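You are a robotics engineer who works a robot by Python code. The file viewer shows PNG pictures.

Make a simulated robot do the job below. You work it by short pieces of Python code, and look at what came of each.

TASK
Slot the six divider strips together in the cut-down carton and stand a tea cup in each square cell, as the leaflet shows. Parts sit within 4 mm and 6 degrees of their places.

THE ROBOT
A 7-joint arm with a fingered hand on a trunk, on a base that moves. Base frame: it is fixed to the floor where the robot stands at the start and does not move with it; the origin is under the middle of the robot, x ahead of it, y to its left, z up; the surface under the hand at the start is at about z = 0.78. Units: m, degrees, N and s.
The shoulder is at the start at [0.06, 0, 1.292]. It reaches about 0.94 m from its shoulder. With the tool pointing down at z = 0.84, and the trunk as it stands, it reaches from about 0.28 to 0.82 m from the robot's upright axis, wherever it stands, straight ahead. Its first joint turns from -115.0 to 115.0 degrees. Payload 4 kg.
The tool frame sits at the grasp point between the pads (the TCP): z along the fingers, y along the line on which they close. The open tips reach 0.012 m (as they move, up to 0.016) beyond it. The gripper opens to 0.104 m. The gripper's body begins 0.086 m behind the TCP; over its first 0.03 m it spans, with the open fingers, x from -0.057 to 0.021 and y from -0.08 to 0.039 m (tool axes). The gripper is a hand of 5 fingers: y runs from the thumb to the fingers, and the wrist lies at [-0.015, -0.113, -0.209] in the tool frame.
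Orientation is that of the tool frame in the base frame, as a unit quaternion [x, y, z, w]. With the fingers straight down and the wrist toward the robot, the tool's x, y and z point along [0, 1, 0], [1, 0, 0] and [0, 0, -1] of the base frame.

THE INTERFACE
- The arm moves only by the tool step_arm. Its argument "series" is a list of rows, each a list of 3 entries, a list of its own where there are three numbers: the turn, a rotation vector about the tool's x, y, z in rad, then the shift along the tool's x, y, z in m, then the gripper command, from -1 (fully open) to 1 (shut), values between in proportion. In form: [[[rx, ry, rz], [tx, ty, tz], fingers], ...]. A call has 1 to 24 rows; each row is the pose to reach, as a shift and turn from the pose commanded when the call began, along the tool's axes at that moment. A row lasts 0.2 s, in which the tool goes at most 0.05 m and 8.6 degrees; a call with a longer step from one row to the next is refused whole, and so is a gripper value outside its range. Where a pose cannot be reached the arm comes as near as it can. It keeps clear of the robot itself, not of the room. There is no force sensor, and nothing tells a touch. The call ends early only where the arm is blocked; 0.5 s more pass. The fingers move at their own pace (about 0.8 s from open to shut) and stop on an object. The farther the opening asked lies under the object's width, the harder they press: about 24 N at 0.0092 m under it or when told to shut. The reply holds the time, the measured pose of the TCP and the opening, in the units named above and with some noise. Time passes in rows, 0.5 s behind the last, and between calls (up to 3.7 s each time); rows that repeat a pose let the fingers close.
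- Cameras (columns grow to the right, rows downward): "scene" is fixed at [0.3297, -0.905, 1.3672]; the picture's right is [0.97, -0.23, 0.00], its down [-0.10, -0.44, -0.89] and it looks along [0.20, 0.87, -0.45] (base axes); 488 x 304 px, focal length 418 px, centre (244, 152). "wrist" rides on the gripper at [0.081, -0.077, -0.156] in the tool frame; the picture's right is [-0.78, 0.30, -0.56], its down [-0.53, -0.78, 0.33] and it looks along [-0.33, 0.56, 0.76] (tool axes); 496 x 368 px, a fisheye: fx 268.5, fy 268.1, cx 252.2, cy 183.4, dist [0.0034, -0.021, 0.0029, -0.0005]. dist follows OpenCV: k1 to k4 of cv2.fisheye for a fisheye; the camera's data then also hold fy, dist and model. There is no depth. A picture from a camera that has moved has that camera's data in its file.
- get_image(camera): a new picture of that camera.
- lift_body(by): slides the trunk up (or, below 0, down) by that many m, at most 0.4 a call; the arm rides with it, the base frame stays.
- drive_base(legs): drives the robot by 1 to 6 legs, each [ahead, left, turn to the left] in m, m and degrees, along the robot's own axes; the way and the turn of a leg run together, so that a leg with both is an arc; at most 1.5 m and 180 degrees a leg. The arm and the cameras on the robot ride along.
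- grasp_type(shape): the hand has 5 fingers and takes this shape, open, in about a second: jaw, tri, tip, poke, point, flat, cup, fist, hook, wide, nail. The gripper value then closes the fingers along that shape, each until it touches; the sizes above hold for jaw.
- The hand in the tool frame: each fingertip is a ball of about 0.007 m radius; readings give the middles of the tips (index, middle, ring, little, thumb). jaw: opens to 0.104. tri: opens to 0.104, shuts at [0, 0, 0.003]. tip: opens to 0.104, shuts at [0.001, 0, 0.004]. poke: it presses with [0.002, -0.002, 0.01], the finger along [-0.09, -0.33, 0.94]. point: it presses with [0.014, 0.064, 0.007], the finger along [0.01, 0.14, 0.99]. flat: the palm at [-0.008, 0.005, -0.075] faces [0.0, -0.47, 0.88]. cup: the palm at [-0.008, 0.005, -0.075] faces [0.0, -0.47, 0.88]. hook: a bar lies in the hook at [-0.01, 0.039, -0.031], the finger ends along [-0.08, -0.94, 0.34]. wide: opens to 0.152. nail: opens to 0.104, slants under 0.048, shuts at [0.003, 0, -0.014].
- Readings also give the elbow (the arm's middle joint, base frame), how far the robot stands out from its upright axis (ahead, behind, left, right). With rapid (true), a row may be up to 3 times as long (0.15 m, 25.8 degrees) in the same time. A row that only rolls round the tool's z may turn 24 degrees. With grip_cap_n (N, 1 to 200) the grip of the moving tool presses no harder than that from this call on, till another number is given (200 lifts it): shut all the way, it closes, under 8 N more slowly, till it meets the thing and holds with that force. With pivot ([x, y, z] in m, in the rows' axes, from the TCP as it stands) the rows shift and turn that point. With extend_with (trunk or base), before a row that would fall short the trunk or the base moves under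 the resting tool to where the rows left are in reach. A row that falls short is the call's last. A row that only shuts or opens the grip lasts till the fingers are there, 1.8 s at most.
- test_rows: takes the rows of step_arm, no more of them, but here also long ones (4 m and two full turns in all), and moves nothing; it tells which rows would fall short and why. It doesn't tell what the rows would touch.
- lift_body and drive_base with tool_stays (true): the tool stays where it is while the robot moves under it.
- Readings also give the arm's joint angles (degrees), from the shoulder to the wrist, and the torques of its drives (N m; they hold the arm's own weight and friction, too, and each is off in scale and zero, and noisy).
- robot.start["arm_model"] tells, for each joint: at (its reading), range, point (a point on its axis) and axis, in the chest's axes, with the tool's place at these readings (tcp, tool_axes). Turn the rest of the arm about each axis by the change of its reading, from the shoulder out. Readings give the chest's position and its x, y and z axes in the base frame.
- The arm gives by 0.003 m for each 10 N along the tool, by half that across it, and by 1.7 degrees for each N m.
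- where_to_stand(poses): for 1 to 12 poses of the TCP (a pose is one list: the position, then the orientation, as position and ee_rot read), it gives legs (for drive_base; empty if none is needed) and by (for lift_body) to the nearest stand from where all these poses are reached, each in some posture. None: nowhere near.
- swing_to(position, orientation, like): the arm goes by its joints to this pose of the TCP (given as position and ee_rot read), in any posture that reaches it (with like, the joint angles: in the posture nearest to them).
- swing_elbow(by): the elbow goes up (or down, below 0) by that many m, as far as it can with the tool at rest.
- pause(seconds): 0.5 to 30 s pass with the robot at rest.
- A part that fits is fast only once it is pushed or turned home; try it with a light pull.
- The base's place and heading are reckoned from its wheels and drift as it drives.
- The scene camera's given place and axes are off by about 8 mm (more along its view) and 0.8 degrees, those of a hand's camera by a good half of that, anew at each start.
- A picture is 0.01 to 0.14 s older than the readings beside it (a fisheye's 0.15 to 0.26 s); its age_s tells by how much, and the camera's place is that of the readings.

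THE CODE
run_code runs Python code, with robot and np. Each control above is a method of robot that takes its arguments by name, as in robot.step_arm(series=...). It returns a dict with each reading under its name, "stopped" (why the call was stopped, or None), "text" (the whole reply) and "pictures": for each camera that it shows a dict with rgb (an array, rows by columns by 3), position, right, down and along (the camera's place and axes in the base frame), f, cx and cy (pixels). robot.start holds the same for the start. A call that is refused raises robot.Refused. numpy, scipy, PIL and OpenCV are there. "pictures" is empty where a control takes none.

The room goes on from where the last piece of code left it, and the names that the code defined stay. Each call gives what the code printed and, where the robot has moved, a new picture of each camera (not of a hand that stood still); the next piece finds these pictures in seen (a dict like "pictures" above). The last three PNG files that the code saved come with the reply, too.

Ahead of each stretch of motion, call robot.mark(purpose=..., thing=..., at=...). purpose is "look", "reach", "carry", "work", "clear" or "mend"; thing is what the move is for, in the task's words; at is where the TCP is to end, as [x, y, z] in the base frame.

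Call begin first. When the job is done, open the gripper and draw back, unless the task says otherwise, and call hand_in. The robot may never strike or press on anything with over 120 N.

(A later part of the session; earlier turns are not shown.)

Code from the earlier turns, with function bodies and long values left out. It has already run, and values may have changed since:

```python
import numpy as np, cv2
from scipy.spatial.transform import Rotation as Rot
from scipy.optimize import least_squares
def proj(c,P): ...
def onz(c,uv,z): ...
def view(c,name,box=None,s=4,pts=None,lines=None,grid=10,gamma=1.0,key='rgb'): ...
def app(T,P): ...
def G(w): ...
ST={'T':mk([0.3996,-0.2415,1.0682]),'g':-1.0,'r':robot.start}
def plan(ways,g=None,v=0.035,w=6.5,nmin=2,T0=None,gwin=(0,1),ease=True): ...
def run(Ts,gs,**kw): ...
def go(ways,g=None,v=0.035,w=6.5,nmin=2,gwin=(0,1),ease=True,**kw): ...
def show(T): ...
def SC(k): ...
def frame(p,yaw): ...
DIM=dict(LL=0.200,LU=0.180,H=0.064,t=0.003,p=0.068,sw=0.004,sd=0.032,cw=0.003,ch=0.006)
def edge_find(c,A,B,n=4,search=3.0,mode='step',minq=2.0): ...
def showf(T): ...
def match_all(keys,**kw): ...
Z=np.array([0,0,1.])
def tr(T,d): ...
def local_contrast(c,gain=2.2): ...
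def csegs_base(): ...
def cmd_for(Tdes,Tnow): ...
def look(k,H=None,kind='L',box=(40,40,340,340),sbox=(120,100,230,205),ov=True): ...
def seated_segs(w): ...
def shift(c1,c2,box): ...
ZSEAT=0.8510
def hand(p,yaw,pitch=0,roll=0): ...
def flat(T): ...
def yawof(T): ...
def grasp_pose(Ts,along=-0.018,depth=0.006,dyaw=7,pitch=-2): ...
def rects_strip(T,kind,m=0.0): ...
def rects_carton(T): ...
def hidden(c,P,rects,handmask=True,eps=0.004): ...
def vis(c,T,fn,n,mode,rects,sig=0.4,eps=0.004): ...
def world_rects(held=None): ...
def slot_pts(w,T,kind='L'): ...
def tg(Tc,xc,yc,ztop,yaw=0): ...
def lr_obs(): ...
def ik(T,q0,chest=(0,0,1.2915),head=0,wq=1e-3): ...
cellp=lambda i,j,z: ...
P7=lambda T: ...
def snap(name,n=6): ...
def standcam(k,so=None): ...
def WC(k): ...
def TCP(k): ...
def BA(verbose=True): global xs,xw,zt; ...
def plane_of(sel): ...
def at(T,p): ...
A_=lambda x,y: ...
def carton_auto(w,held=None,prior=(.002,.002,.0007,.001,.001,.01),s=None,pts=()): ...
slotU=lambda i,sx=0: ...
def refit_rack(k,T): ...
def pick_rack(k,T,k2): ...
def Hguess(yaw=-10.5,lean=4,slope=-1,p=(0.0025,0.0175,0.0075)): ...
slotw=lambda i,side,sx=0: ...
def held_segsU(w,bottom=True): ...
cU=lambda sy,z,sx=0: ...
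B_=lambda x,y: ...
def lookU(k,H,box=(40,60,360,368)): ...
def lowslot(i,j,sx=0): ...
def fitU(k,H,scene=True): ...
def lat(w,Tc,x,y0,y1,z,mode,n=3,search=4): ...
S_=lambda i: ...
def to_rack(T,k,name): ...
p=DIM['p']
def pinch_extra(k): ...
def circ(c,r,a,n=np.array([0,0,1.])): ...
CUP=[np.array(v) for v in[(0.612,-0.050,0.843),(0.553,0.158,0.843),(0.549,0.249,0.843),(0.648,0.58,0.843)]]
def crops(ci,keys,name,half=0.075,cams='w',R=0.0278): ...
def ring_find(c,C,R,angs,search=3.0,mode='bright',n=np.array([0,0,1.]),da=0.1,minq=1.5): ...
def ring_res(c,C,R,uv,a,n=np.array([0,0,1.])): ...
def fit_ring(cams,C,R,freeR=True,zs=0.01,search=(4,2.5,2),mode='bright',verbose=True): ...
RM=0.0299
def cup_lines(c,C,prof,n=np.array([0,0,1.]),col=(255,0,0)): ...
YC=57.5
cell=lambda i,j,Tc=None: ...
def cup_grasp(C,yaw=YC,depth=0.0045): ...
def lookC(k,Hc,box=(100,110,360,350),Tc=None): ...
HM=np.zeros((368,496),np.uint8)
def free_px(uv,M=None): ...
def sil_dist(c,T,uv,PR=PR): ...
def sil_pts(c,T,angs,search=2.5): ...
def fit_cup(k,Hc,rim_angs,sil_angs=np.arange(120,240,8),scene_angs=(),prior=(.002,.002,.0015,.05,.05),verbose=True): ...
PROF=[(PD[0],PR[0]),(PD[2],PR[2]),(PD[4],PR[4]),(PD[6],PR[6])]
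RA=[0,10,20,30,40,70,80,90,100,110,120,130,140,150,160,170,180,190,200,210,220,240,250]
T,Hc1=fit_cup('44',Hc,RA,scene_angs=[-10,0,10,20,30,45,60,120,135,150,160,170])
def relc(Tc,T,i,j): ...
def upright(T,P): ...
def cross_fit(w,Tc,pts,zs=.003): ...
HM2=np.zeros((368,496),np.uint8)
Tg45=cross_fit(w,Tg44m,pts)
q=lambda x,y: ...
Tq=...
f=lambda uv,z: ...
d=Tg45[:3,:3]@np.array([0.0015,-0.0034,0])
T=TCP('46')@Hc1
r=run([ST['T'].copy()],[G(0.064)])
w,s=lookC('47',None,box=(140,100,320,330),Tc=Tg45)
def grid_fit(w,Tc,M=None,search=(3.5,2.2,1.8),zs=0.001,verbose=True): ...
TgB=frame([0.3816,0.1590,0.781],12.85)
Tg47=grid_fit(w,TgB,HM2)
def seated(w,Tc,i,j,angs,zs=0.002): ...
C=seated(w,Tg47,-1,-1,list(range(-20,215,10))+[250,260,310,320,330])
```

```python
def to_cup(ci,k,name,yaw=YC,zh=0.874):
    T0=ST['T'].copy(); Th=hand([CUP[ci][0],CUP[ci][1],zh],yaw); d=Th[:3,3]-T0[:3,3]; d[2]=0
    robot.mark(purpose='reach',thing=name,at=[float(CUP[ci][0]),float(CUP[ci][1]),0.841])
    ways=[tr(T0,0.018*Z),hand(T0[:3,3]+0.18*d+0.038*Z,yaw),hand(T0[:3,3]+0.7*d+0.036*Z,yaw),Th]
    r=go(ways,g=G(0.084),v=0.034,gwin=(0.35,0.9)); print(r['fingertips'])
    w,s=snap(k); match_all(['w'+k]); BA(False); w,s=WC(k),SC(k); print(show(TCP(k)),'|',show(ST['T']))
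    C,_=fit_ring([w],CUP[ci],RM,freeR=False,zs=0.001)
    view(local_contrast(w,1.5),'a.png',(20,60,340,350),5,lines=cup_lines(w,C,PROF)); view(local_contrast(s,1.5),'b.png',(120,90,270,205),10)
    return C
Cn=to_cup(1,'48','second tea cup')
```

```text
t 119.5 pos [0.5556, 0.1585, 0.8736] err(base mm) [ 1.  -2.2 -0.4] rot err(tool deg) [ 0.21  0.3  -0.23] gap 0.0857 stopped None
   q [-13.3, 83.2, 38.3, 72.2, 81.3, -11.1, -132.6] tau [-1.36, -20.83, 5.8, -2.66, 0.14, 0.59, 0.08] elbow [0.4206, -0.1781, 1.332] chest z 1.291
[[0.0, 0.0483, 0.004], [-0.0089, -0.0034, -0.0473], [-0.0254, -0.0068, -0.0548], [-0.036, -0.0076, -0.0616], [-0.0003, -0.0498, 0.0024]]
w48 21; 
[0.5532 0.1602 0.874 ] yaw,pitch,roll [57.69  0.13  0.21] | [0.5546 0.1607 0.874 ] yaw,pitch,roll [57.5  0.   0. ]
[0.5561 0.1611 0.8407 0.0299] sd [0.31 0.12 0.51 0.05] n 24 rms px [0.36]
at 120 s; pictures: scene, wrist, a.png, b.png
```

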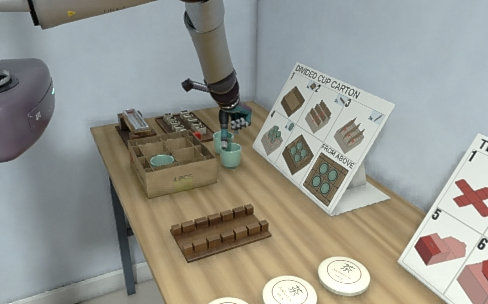

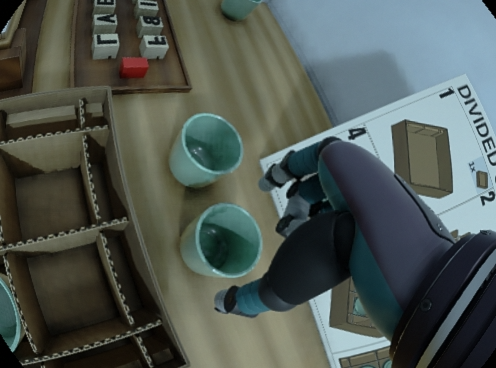

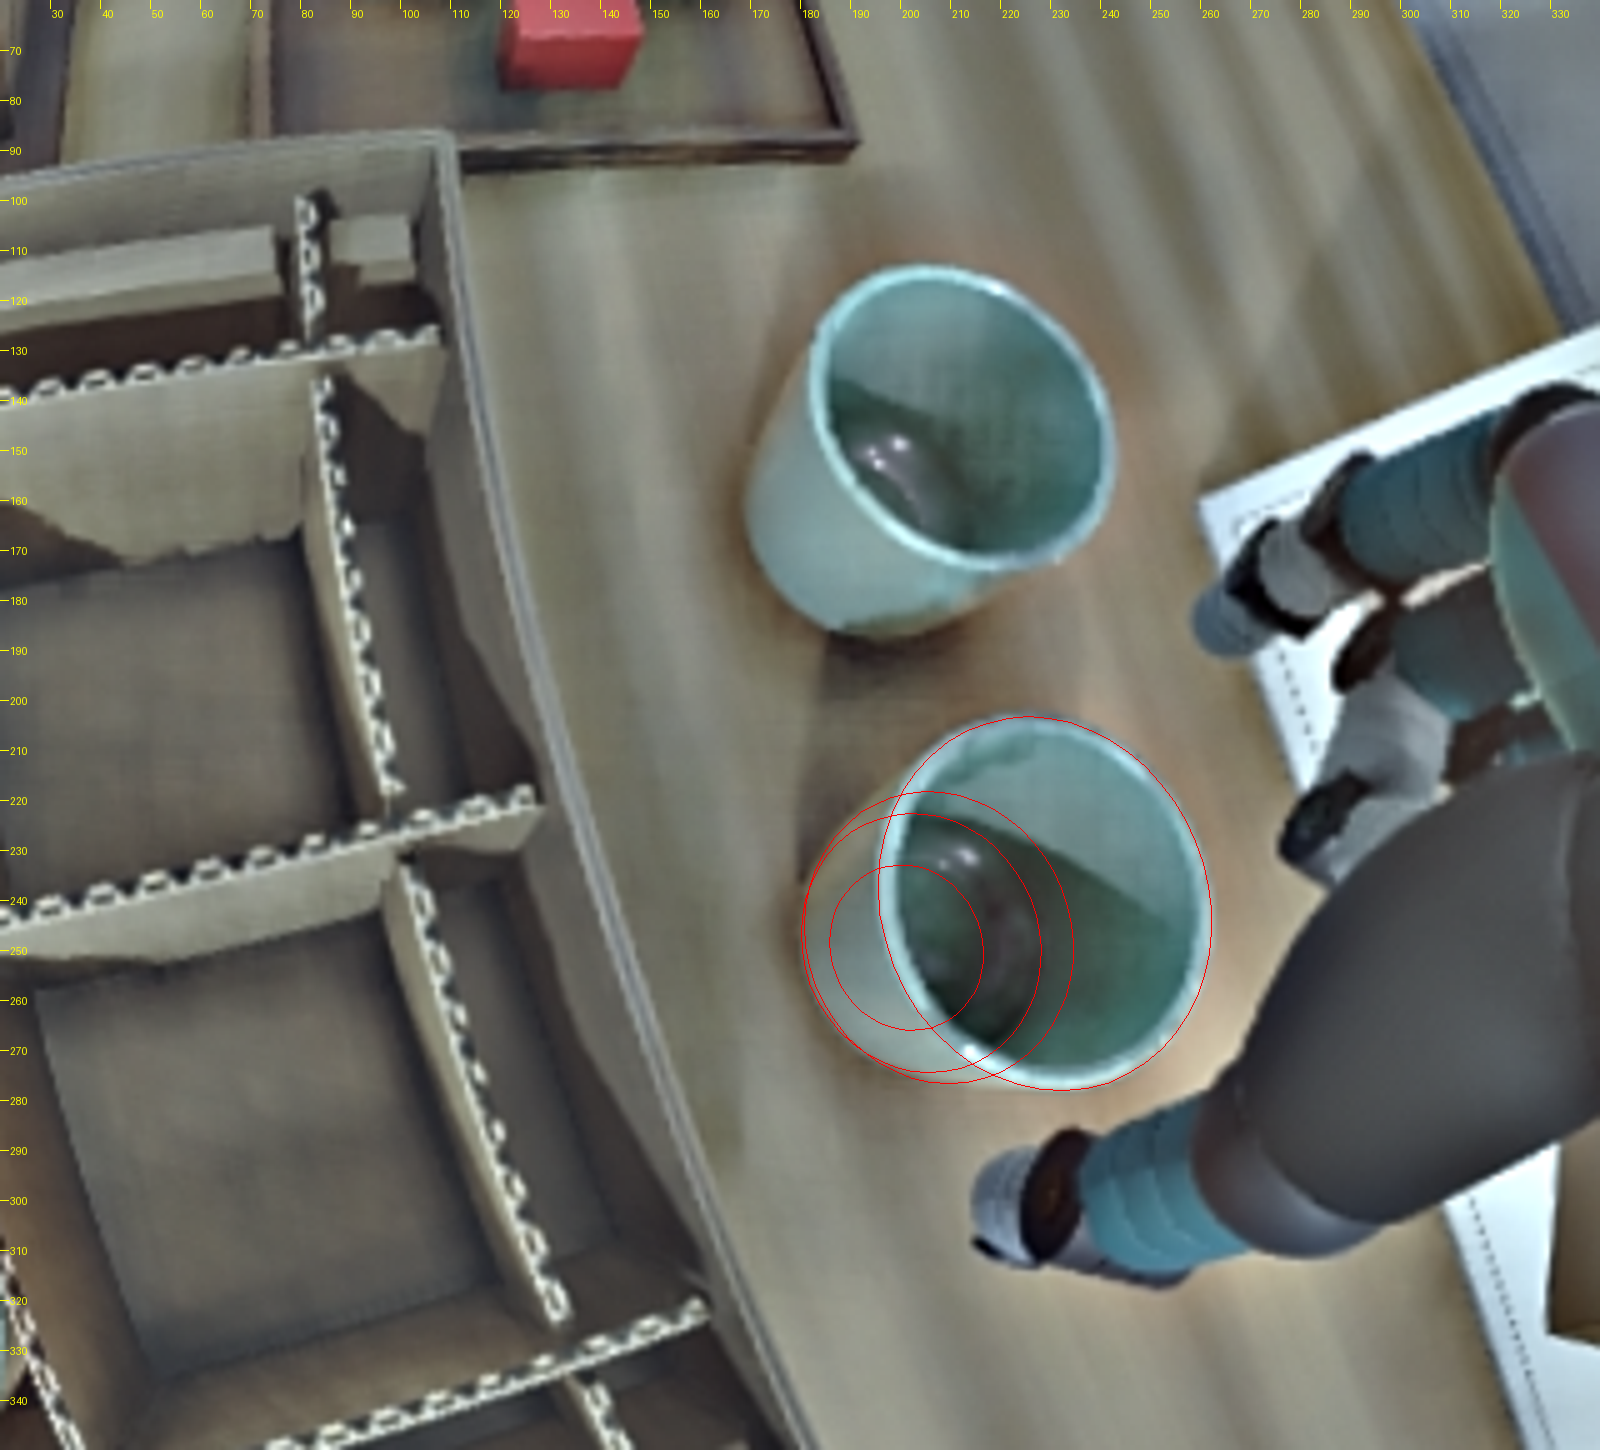

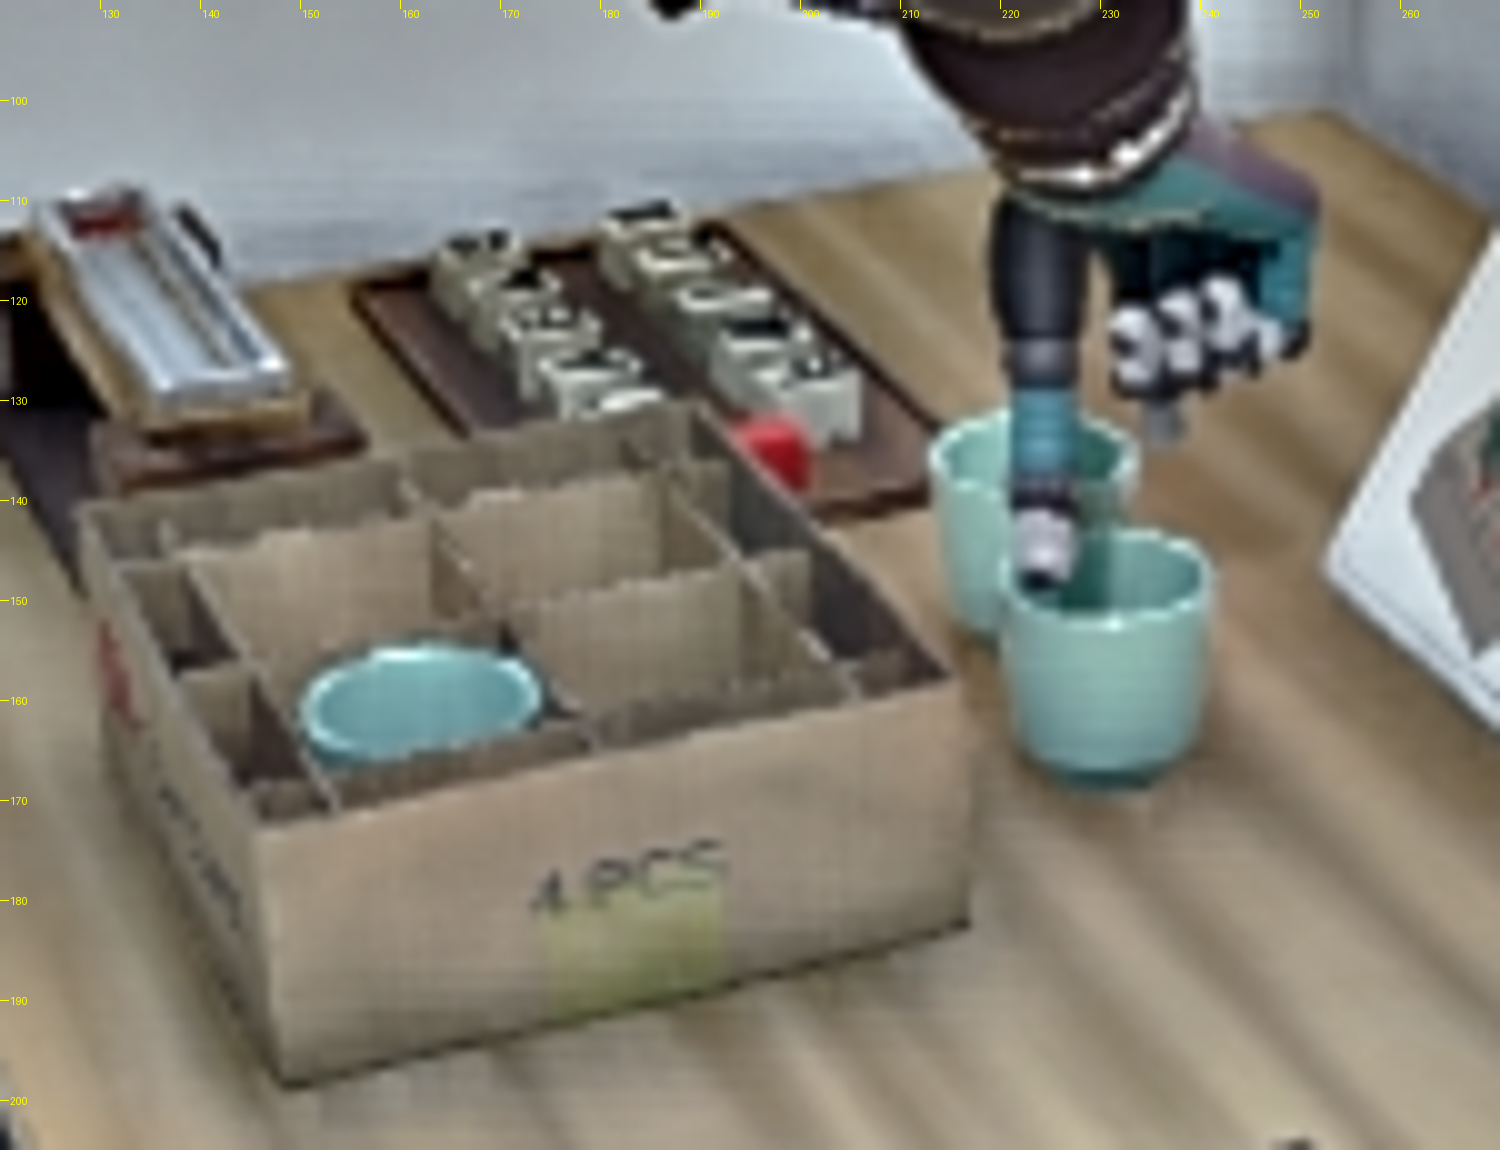

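```python
def grab_cup(k,C,yaw=YC):
    Tg=hand([C[0],C[1],C[2]+0.0001],yaw,-0.8); Tg[:3,3]-=0.0005*Tg[:3,0]-0.0013*Tg[:3,1]
    Tcm=Tg@np.linalg.inv(TCP(k))@ST['T']; Tcm[2,3]-=0.0003
    Ts,gs=plan([Tcm],g=G(0.076),v=0.013,gwin=(0,0.8)); Ts+=[Ts[-1],Ts[-1]]; gs+=[gs[-1],1.0]
    r=run(Ts,gs,grip_cap_n=10); print(r['fingertips']); return r
r=grab_cup('48',Cn)
w,s=snap('49'); match_all(['w49']); BA(False); w,s=WC('49'),SC('49'); print(show(TCP('49')),'|',show(ST['T']))
T,Hc2=fit_cup('49',Hc1,RA)
view(local_contrast(w,1.8),'a.png',(170,160,320,320),9,lines=cup_lines(w,T[:3,3],PROF,T[:3,2]),pts=fit_cup.pts)
```

```text
t 122.3 pos [0.5608, 0.1611, 0.8407] err(base mm) [ 2.2 -1.3  0.1] rot err(tool deg) [ 0.06  0.1  -0.28] gap 0.056 stopped None
   q [-13.5, 88.5, 38.9, 68.1, 71.1, -10.2, -125.7] tau [-0.85, -21.52, 6.32, -2.3, 0.17, 0.47, 0.1] elbow [0.4198, -0.1736, 1.3006] chest z 1.291
[[0.0014, 0.0311, 0.0039], [-0.0081, -0.0031, -0.0498], [-0.0253, -0.007, -0.0569], [-0.036, -0.0077, -0.0629], [0.0001, -0.0399, 0.0022]]
w49 15; 
[0.5601 0.1626 0.84  ] yaw,pitch,roll [57.55 -0.86 -0.04] | [0.5586 0.1624 0.8406] yaw,pitch,roll [57.31 -0.93 -0.21]
cup rim centre [0.5557 0.1617 0.8417] tilt deg [0.8 1. ] in tool mm [ 3.3 -3.1 -1.8] axis in tool deg [-0.18  2.13] sd [0.31 0.17 0.59] [0.36 0.35]
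  res [ 0.  -0.4  1.5  0.3  0.1  0.3  0.1 -1.2 -0.9 -0.4  0.1  0.3  0.5  0.1 -0.1] [-0.3  0.3  0.3 -0.2 -0. ] []
at 122 s; pictures: scene, wrist, a.png
```

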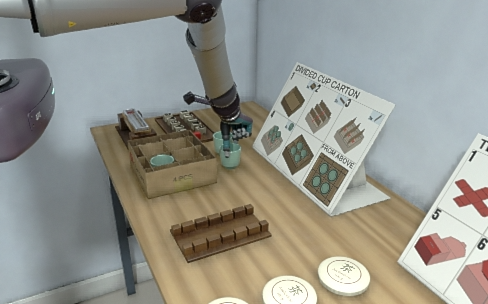

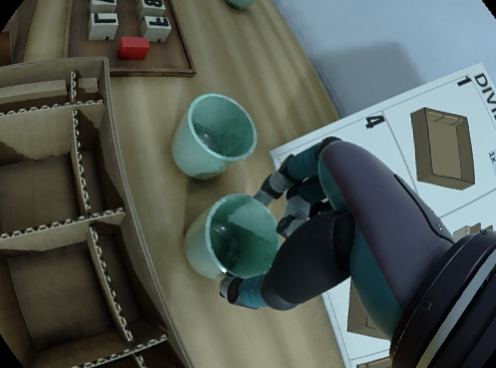

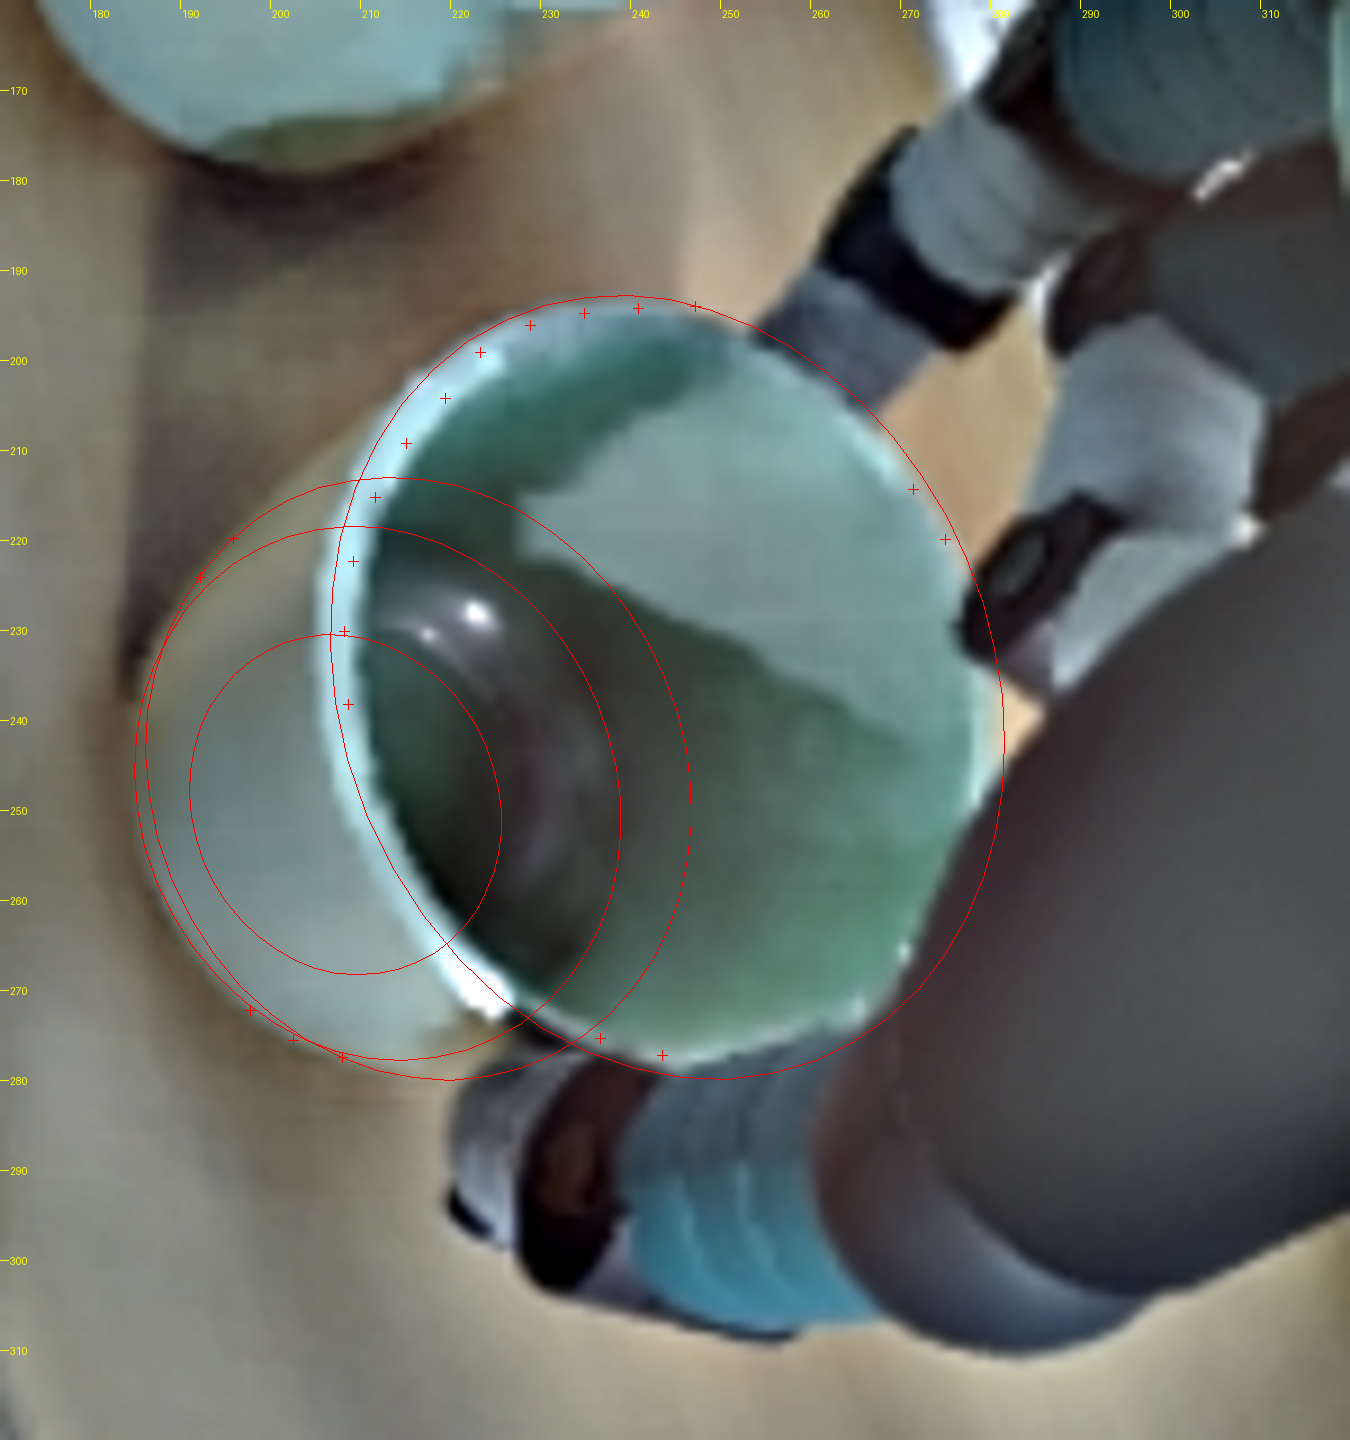

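```python
T,Hc2=fit_cup('49',TCP('49').T*0+np.linalg.inv(TCP('49'))@T,RA,prior=(.002,.002,.001,.02,.02))
TCm=frame([0.3820,0.1585,0.781],12.5)
def carry_cup(k,Hc,i,j,name,Tc,off=(0.0008,0.0005,-0.0005),zr=0.903):
    P=cell(i,j,Tc); T0=ST['T'].copy(); Tcup=T0@Hc
    Te=tr(upright(Tcup,[P[0],P[1],zr])@np.linalg.inv(Hc),-np.array(off)); d=Te[:3,3]-T0[:3,3]; d[2]=0; L=np.linalg.norm(d)
    robot.mark(purpose='carry',thing=name,at=[float(P[0]),float(P[1]),0.858])
    mid=lambda f,z:at(Te,[*(T0[:3,3]+f*d)[:2],z])
    ways=[tr(T0,0.045*Z+0.003*d/L),mid(0.025/L,0.930),mid(0.5,0.941),mid(1-0.02/L,0.934),tr(Te,0.014*Z),Te]
    Ts,gs=plan(ways,v=0.028); print(len(Ts),[np.round(T[:3,3],3).tolist() for T in Ts])
    return Ts,gs
Ts,gs=carry_cup('49',Hc2,1,-1,'second tea cup',TCm)
for T_ in Ts:
    S=T_@Hc2; q=app(np.linalg.inv(TCm),S[:3,3])[0]; print(np.round(q[:2]*1000),round(S[2,3]-0.0605,4))
```

```text
cup rim centre [0.5555 0.1617 0.8409] tilt deg [0.52 0.77] in tool mm [ 3.5 -3.2 -0.9] axis in tool deg [-0.07  1.79] sd [0.31 0.2  0.61] [0.33 0.24]
  res [-1.1  0.6 -0.1 -0.5 -1.4  1.6  0.5  0.2  0.3  0.3 -1.3 -1.3  0.4 -0.7 -0.5 -0.3  0.4  0.2  0.8  1.3 -0.3 -0.3] [-0.1  0.1  0.2 -0.  -0.  -0.1  0.1 -0.3  0.1  0.2  0.  -0.6 -0.5  0.   0.3] []
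11 [[0.559, 0.162, 0.846], [0.558, 0.162, 0.861], [0.556, 0.162, 0.886], [0.548, 0.16, 0.912], [0.53, 0.156, 0.932], [0.504, 0.15, 0.94], [0.477, 0.143, 0.94], [0.451, 0.137, 0.935], [0.43, 0.132, 0.922], [0.428, 0.132, 0.908], [0.428, 0.132, 0.903]]
[169. -34.] 0.7859
[168. -34.] 0.8011
[166. -34.] 0.8259
[157. -34.] 0.8522
[139. -35.] 0.8726
[113. -35.] 0.8804
[ 85. -35.] 0.8803
[ 58. -36.] 0.8752
[ 37. -36.] 0.8626
[ 35. -36.] 0.848
[ 35. -36.] 0.843
at 122 s; pictures: none, as the robot has not moved
```

```python
r=run(Ts,gs); print(r['fingertips'])
w,s=lookC('50',Hc2,box=(60,90,340,368),Tc=TCm)
Tg50=grid_fit(w,TCm,HM,search=(4,2.2,1.8))
T,Hc2b=fit_cup('50',Hc2,RA,sil_angs=np.arange(150,215,8),prior=(.002,.002,.001,.02,.02)); relc(Tg50,T,1,-1)
```

```text
t 125.0 pos [0.4289, 0.13, 0.9011] err(base mm) [ 0.6 -1.8 -1.6] rot err(tool deg) [ 0.27  0.16 -0.17] gap 0.0551 stopped None
   q [-0.1, 86.3, 53.7, 101.1, 36.5, -34.1, -99.0] tau [-0.81, -16.76, 7.7, 0.44, -0.25, 0.16, 0.07] elbow [0.4318, -0.2606, 1.3157] chest z 1.2939
[[0.0004, 0.0301, 0.0035], [-0.0082, -0.0018, -0.0594], [-0.0249, -0.0061, -0.0656], [-0.0367, -0.0051, -0.0711], [0.0001, -0.0399, 0.0022]]
TCP [0.4287 0.1328 0.9021] yaw,pitch,roll [57.52 -1.61  0.07] | cmd [0.4283 0.1318 0.9027] yaw,pitch,roll [57.31 -1.79 -0.07]
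rel carton (if unslipped) [[ 35.3 -35.  121.9]]
grid [0.3816 0.1591 0.7805] yaw, lean(about y), slope(about x) [12.52  0.    0.  ]
    L-1 [(-84, -0.6), (-57, -0.4), (-43, -0.6), (-28, -0.5), (-14, -0.5), (14, 0.1), (28, -0.4), (43, -0.4), (57, -0.1), (84, 0.2)]
    L0 [(-84, -0.2), (-57, 0.1), (-43, 0.3), (-28, 0.4), (-14, 0.3), (14, 0.2), (28, 0.2), (43, 0.3), (57, 0.3), (84, 0.2)]
    L1 [(28, -0.1), (43, 0.2), (57, 0.2), (84, 0.4)]
    U-1 [(-84, 0.0), (-57, 0.0), (-43, 0.1), (-28, 0.4), (-14, 0.6), (14, 0.8)]
    U0 [(-84, -0.2), (-57, -0.3), (-43, 0.0), (-28, 0.2), (-14, 0.2), (14, 0.5), (28, 0.6)]
    U1 [(-84, -1.2), (-57, -1.0), (-43, -0.8), (-28, -0.7), (-14, -0.3), (14, -0.5), (28, -0.1), (43, -0.1), (57, 0.2), (84, 0.5)]
cup rim centre [0.4236 0.132  0.9025] tilt deg [-0.32  1.07] in tool mm [ 3.9 -3.4 -0.5] axis in tool deg [0.92 2.34] sd [0.34 0.22 0.64] [0.46 0.26]
  res [-0.4  0.8  1.2 -0.5 -0.6 -1.  -0.1  0.4  0.5  0.3  0.3  0.6 -1.3 -0.8 -0.8 -0.5 -0.1  0.5  1.   1.4 -0.  -0.7] [ 0.2 -0.   0.1 -0.3 -0.1 -0.   0.1 -0.  -0.3] []
rim off the cell centre mm [-0.4 -0.1] z 0.9025 | foot [-0.3 -1.2] z 0.842
at 125 s; pictures: scene, wrist, a.png, b.png, c.png
```

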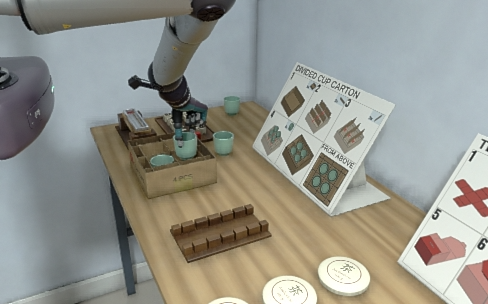

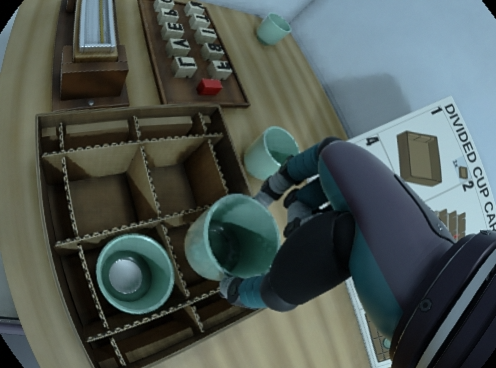

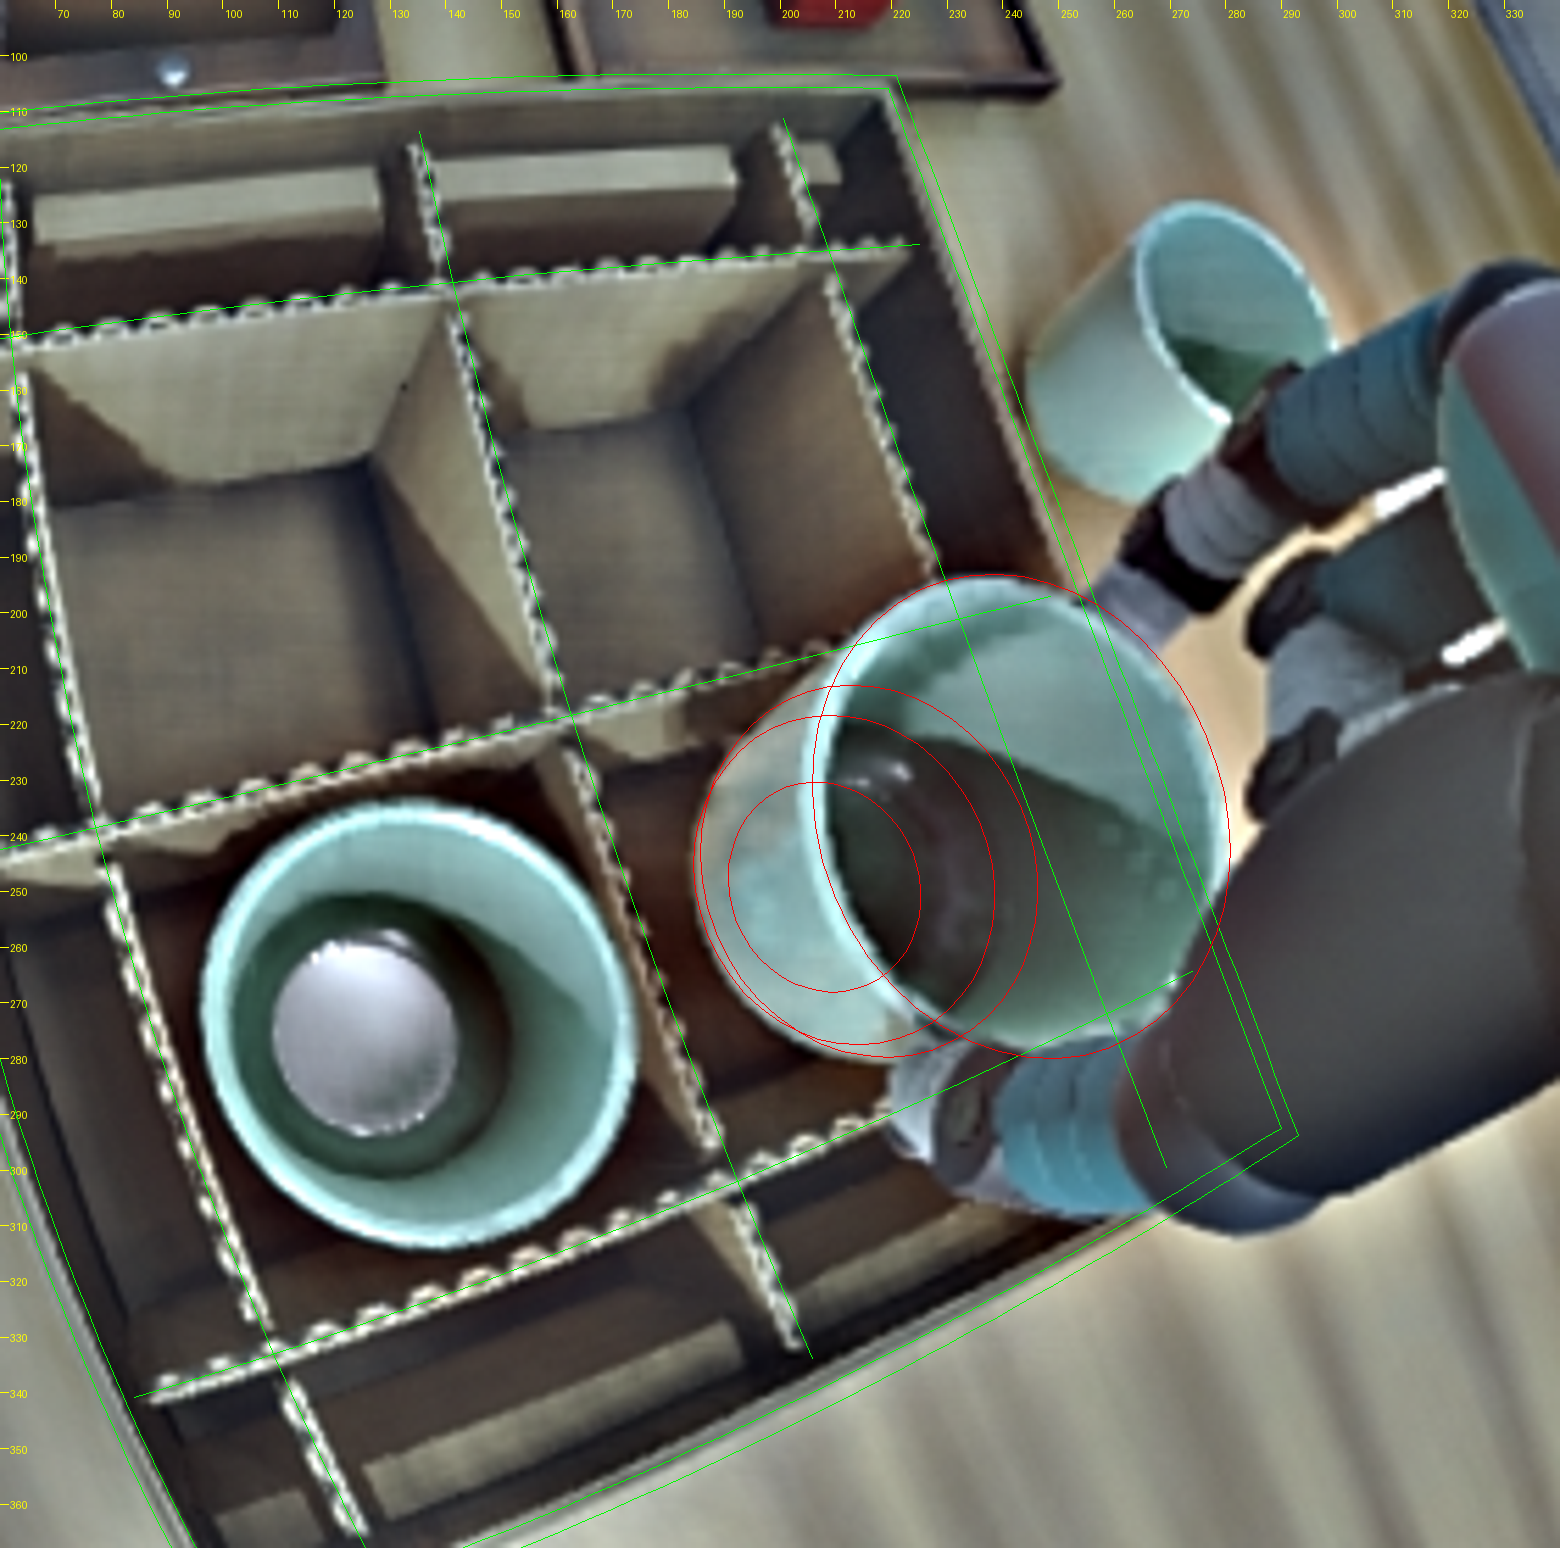

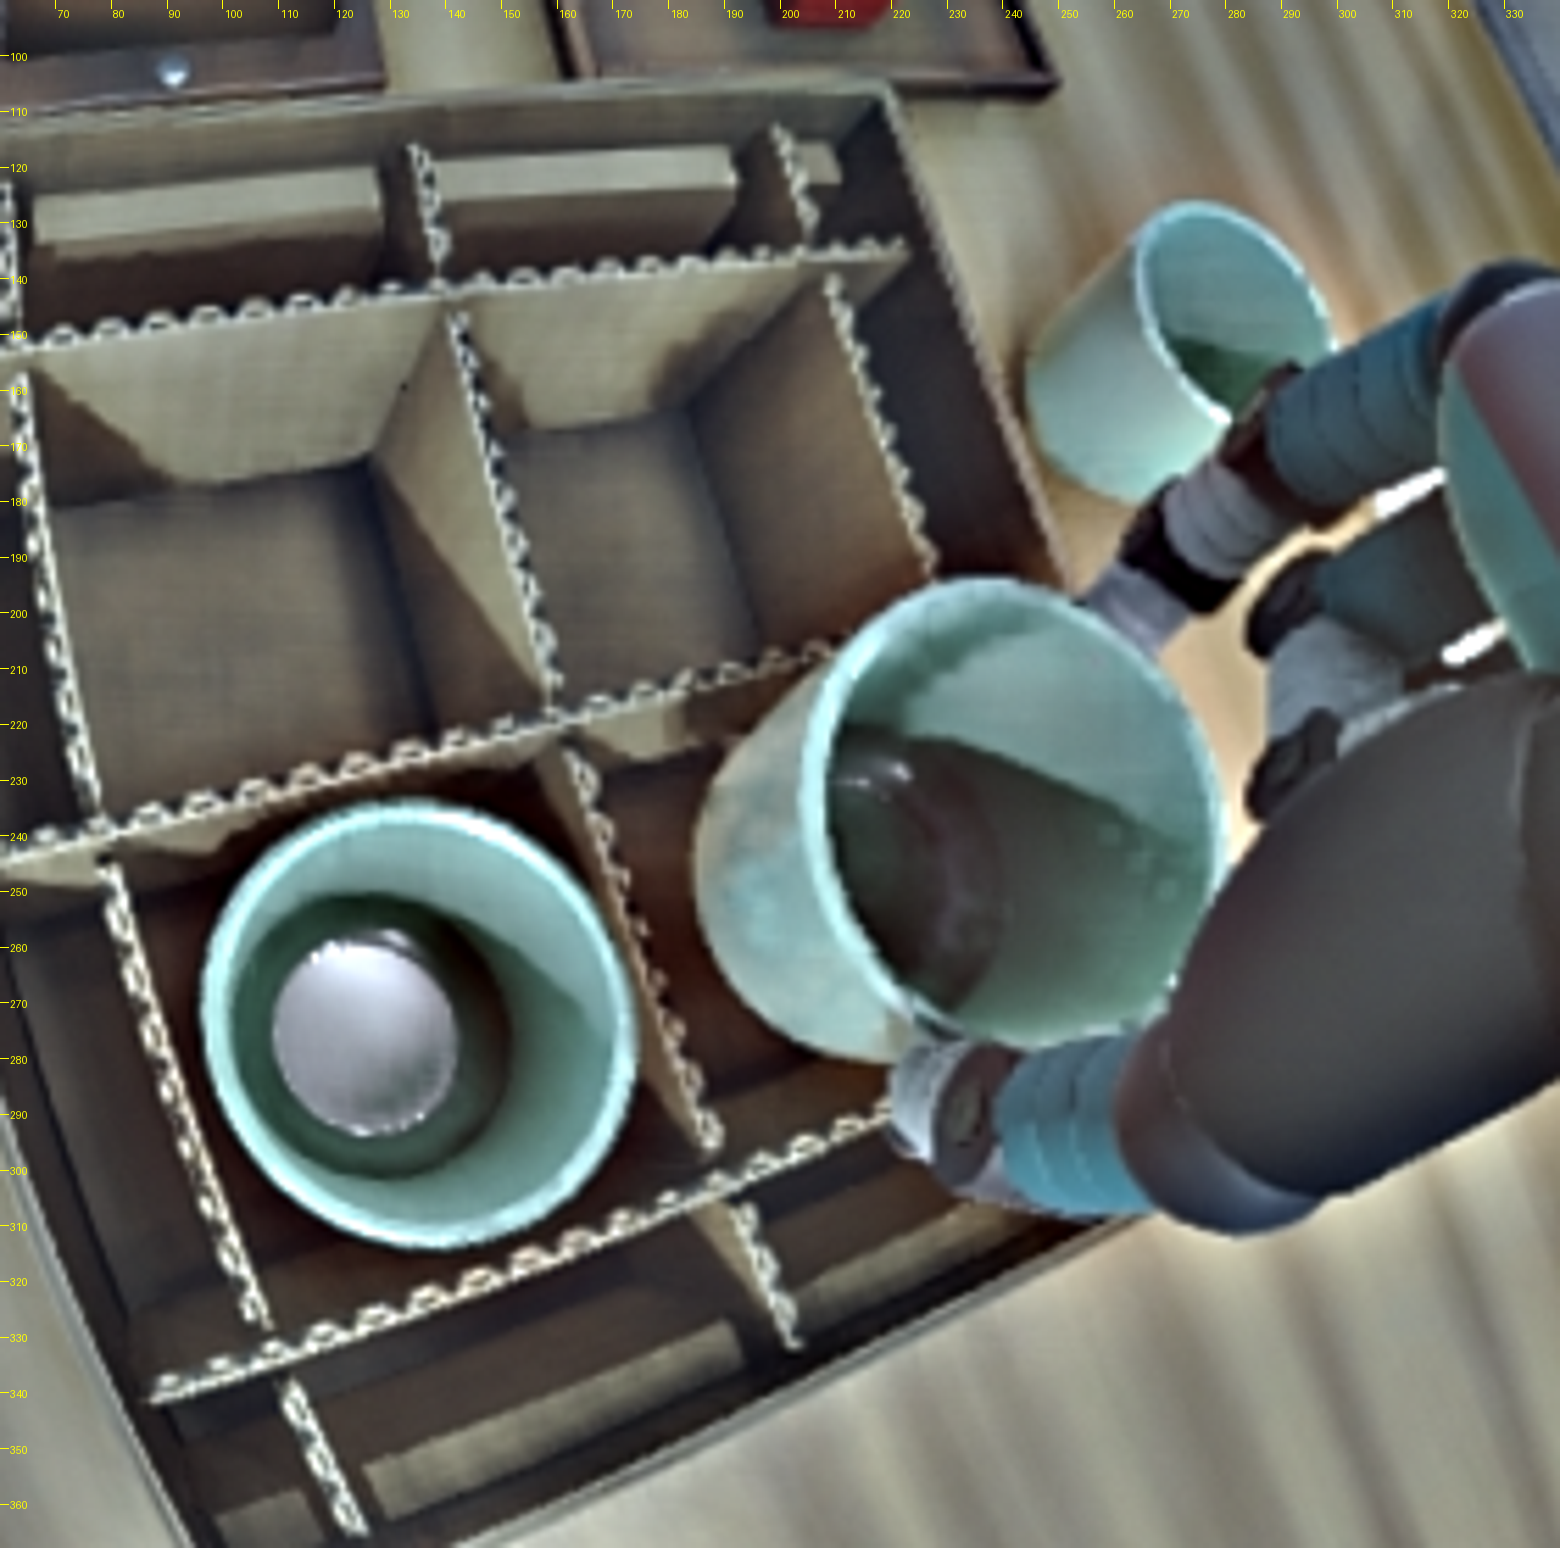

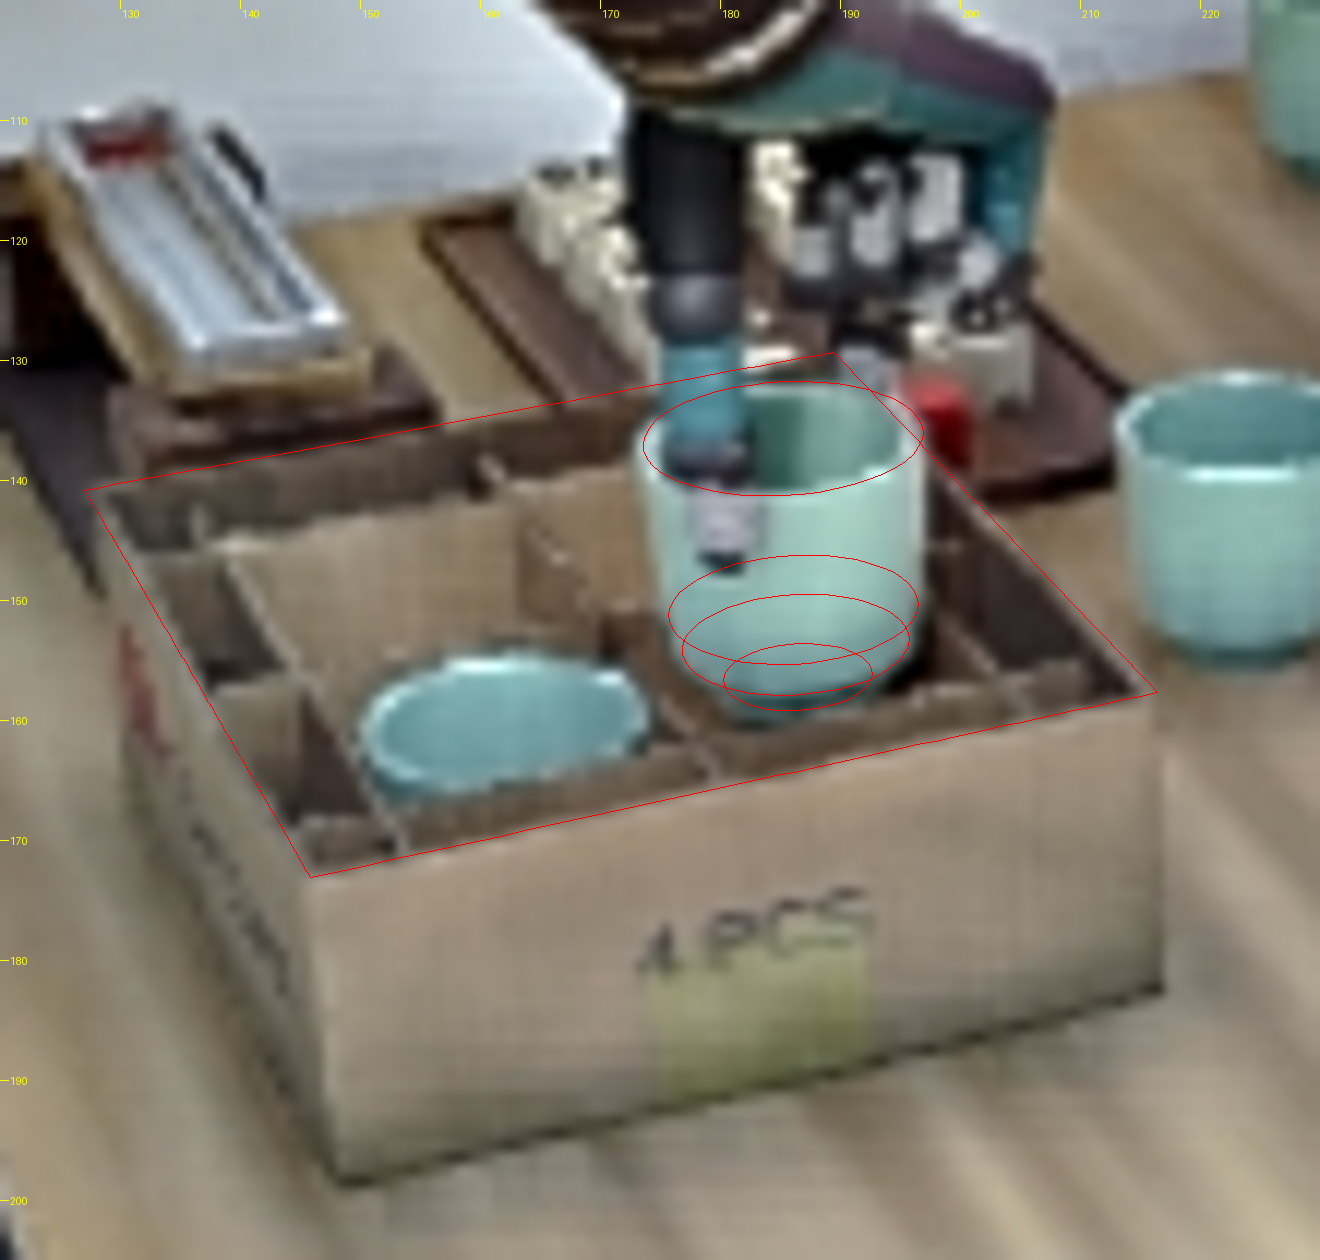

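```python
C1=seated(w,Tg50,-1,-1,list(range(0,360,15)))
def fit_cup2(k,Hc,sil_angs,in_angs=np.arange(140,225,10),prior=(.003,.003,.001,.02,.02),verbose=True):
    w=WC(k); T0=TCP(k)@Hc; x=np.zeros(5); RI=0.0283
    def Tx(x): T=T0.copy(); T[:3,3]+=x[:3]; T[:3,:3]=Rot.from_rotvec([x[3],x[4],0]).as_matrix()@T0[:3,:3]; return T
    for sr in(3.0,2.2,1.8):
        T=Tx(x); ro=ring_find(w,T[:3,3],RI,np.radians(in_angs),search=sr,n=T[:3,2],mode='in'); so=sil_pts(w,T,sil_angs,sr)
        def f(x):
            T=Tx(x); return np.r_[[ring_res(w,T[:3,3],RI,uv,a,T[:3,2])/0.4 for uv,a,q in ro],[sil_dist(w,T,uv)/0.4 for uv in so],x/np.array(prior)]
        sol=least_squares(f,x,loss='soft_l1',x_scale=1e-3); x=sol.x
    T=Tx(x); H=np.linalg.inv(TCP(k))@T; sd=np.sqrt(np.diag(np.linalg.inv(sol.jac.T@sol.jac)))
    if verbose:
        print('cup rim centre',np.round(T[:3,3],4),'tilt deg',np.round(np.degrees(T[:2,2]),2),'in tool mm',np.round(H[:3,3]*1000,1),'axis in tool deg',np.round(np.degrees(H[:2,2]),2),'sd',np.round(sd[:3]*1000,2),np.round(np.degrees(sd[3:]),2))
        print('  res',np.round(sol.fun[:len(ro)]*.4,1),np.round(sol.fun[len(ro):-5]*.4,1))
    fit_cup.pts=[o[0] for o in ro]+so
    return T,H
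SA=list(range(115,226,10))+list(range(250,296,9))+list(range(322,358,7))
T,Hc2b=fit_cup2('50',Hc2b,SA); relc(Tg50,T,1,-1)
_,Hc1b=fit_cup2('44',Hc1,SA)
def tips_room(Tc,Tcup,Hc,ft,i,j,op=0.002):
    Tt=Tcup@np.linalg.inv(Hc); f=np.array(ft)[[0,4]].copy(); f[:,1]+=[op,-op]
    q=(app(np.linalg.inv(Tc),app(Tt,f))-[i*p/2,j*p/2,0.07])*1000; out=[]
    for a,rr in zip(q,(6.2,7.7)):
        d=34.05-np.abs(a[:2]).max(); out.append((np.round(a,1).tolist(),'clear',round(float(np.hypot(d,max(a[2],0))-rr),1)))
    return out
def cup_goal(Tc,T,i,j,dx,dy,dyaw,h):
    P=app(Tc,[i*p/2+dx,j*p/2+dy,0.07+h])[0]; D=upright(T,P); D[:3,:3]=Rot.from_euler('z',dyaw,degrees=True).as_matrix()@D[:3,:3]; return D
for dx,dy,dyaw,h in[(0,0,0,.007),(-.0007,.001,-4,.007),(-.0005,.0008,-5,.007),(-.001,.001,-3,.007),(0,0,-5,.007)]:
    print(dx,dy,dyaw,h,tips_room(Tg50,cup_goal(Tg50,T,1,-1,dx,dy,dyaw,h),Hc2b,r['fingertips'],1,-1))
view(local_contrast(w,1.8),'a.png',(85,170,300,325),7,lines=cup_lines(w,T[:3,3],PROF,T[:3,2])+cup_lines(w,C1,PROF[:1]),pts=fit_cup.pts[:0])
```

```text
[0.3565 0.1157 0.8452 0.0299] sd [0.15 0.08 0.55 0.05] n 24 rms px [0.3]
(-1, -1) rim off the cell centre, and under the strip tops, mm [ 1.7 -1.4 -5.3]
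cup rim centre [0.4239 0.1317 0.9005] tilt deg [-0.74  0.48] in tool mm [ 3.5 -3.6  1.6] axis in tool deg [0.95 1.62] sd [0.59 0.34 1.25] [0.41 0.26]
  res [-0.4 -0.4 -0.4 -0.2 -0.1 -0.1  0.2  0.3  1.3] [ 0.2  0.4 -0.  -0.  -0.3 -0.  -0.5 -0.2 -0.2 -0.  -0.3  0.1 -0.   0.2  0.3  0.6  0.9  1.   0.7 -1.3 -1.3 -1.5 -1.2]
rim off the cell centre mm [-0.2 -0.4] z 0.9005 | foot [ 0.4 -1.1] z 0.84
cup rim centre [0.356  0.1181 0.93  ] tilt deg [-0.05  0.28] in tool mm [ 0.9 -2.7 -1.7] axis in tool deg [0.39 0.28] sd [0.27 0.18 0.52] [0.32 0.19]
  res [-0.2 -0.2 -0.1  0.3  0.   0.   0.2  0.1 -0.2] [-0.2  0.1  0.1  0.1 -0.1 -0.2  0.1  0.1  0.3  0.2 -0.4 -0.  -0.1  0.2  0.1  0.2 -0.  -0.2 -0.2  0.7  0.4 -0.5  0.3]
0 0 0 0.007 [([27.4, 23.1, 6.0], 'clear', 2.8), ([-24.7, -29.4, 5.2], 'clear', -0.7)]
-0.0007 0.001 -4 0.007 [([28.2, 22.1, 6.0], 'clear', 2.2), ([-27.4, -26.7, 5.2], 'clear', 0.7)]
-0.0005 0.0008 -5 0.007 [([28.8, 21.4, 6.0], 'clear', 1.8), ([-27.7, -26.4, 5.2], 'clear', 0.5)]
-0.001 0.001 -3 0.007 [([27.6, 22.6, 6.0], 'clear', 2.7), ([-27.2, -27.1, 5.2], 'clear', 0.9)]
0 0 -5 0.007 [([29.3, 20.6, 6.0], 'clear', 1.5), ([-27.2, -27.2, 5.2], 'clear', 0.9)]
at 125 s; pictures: a.png
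```

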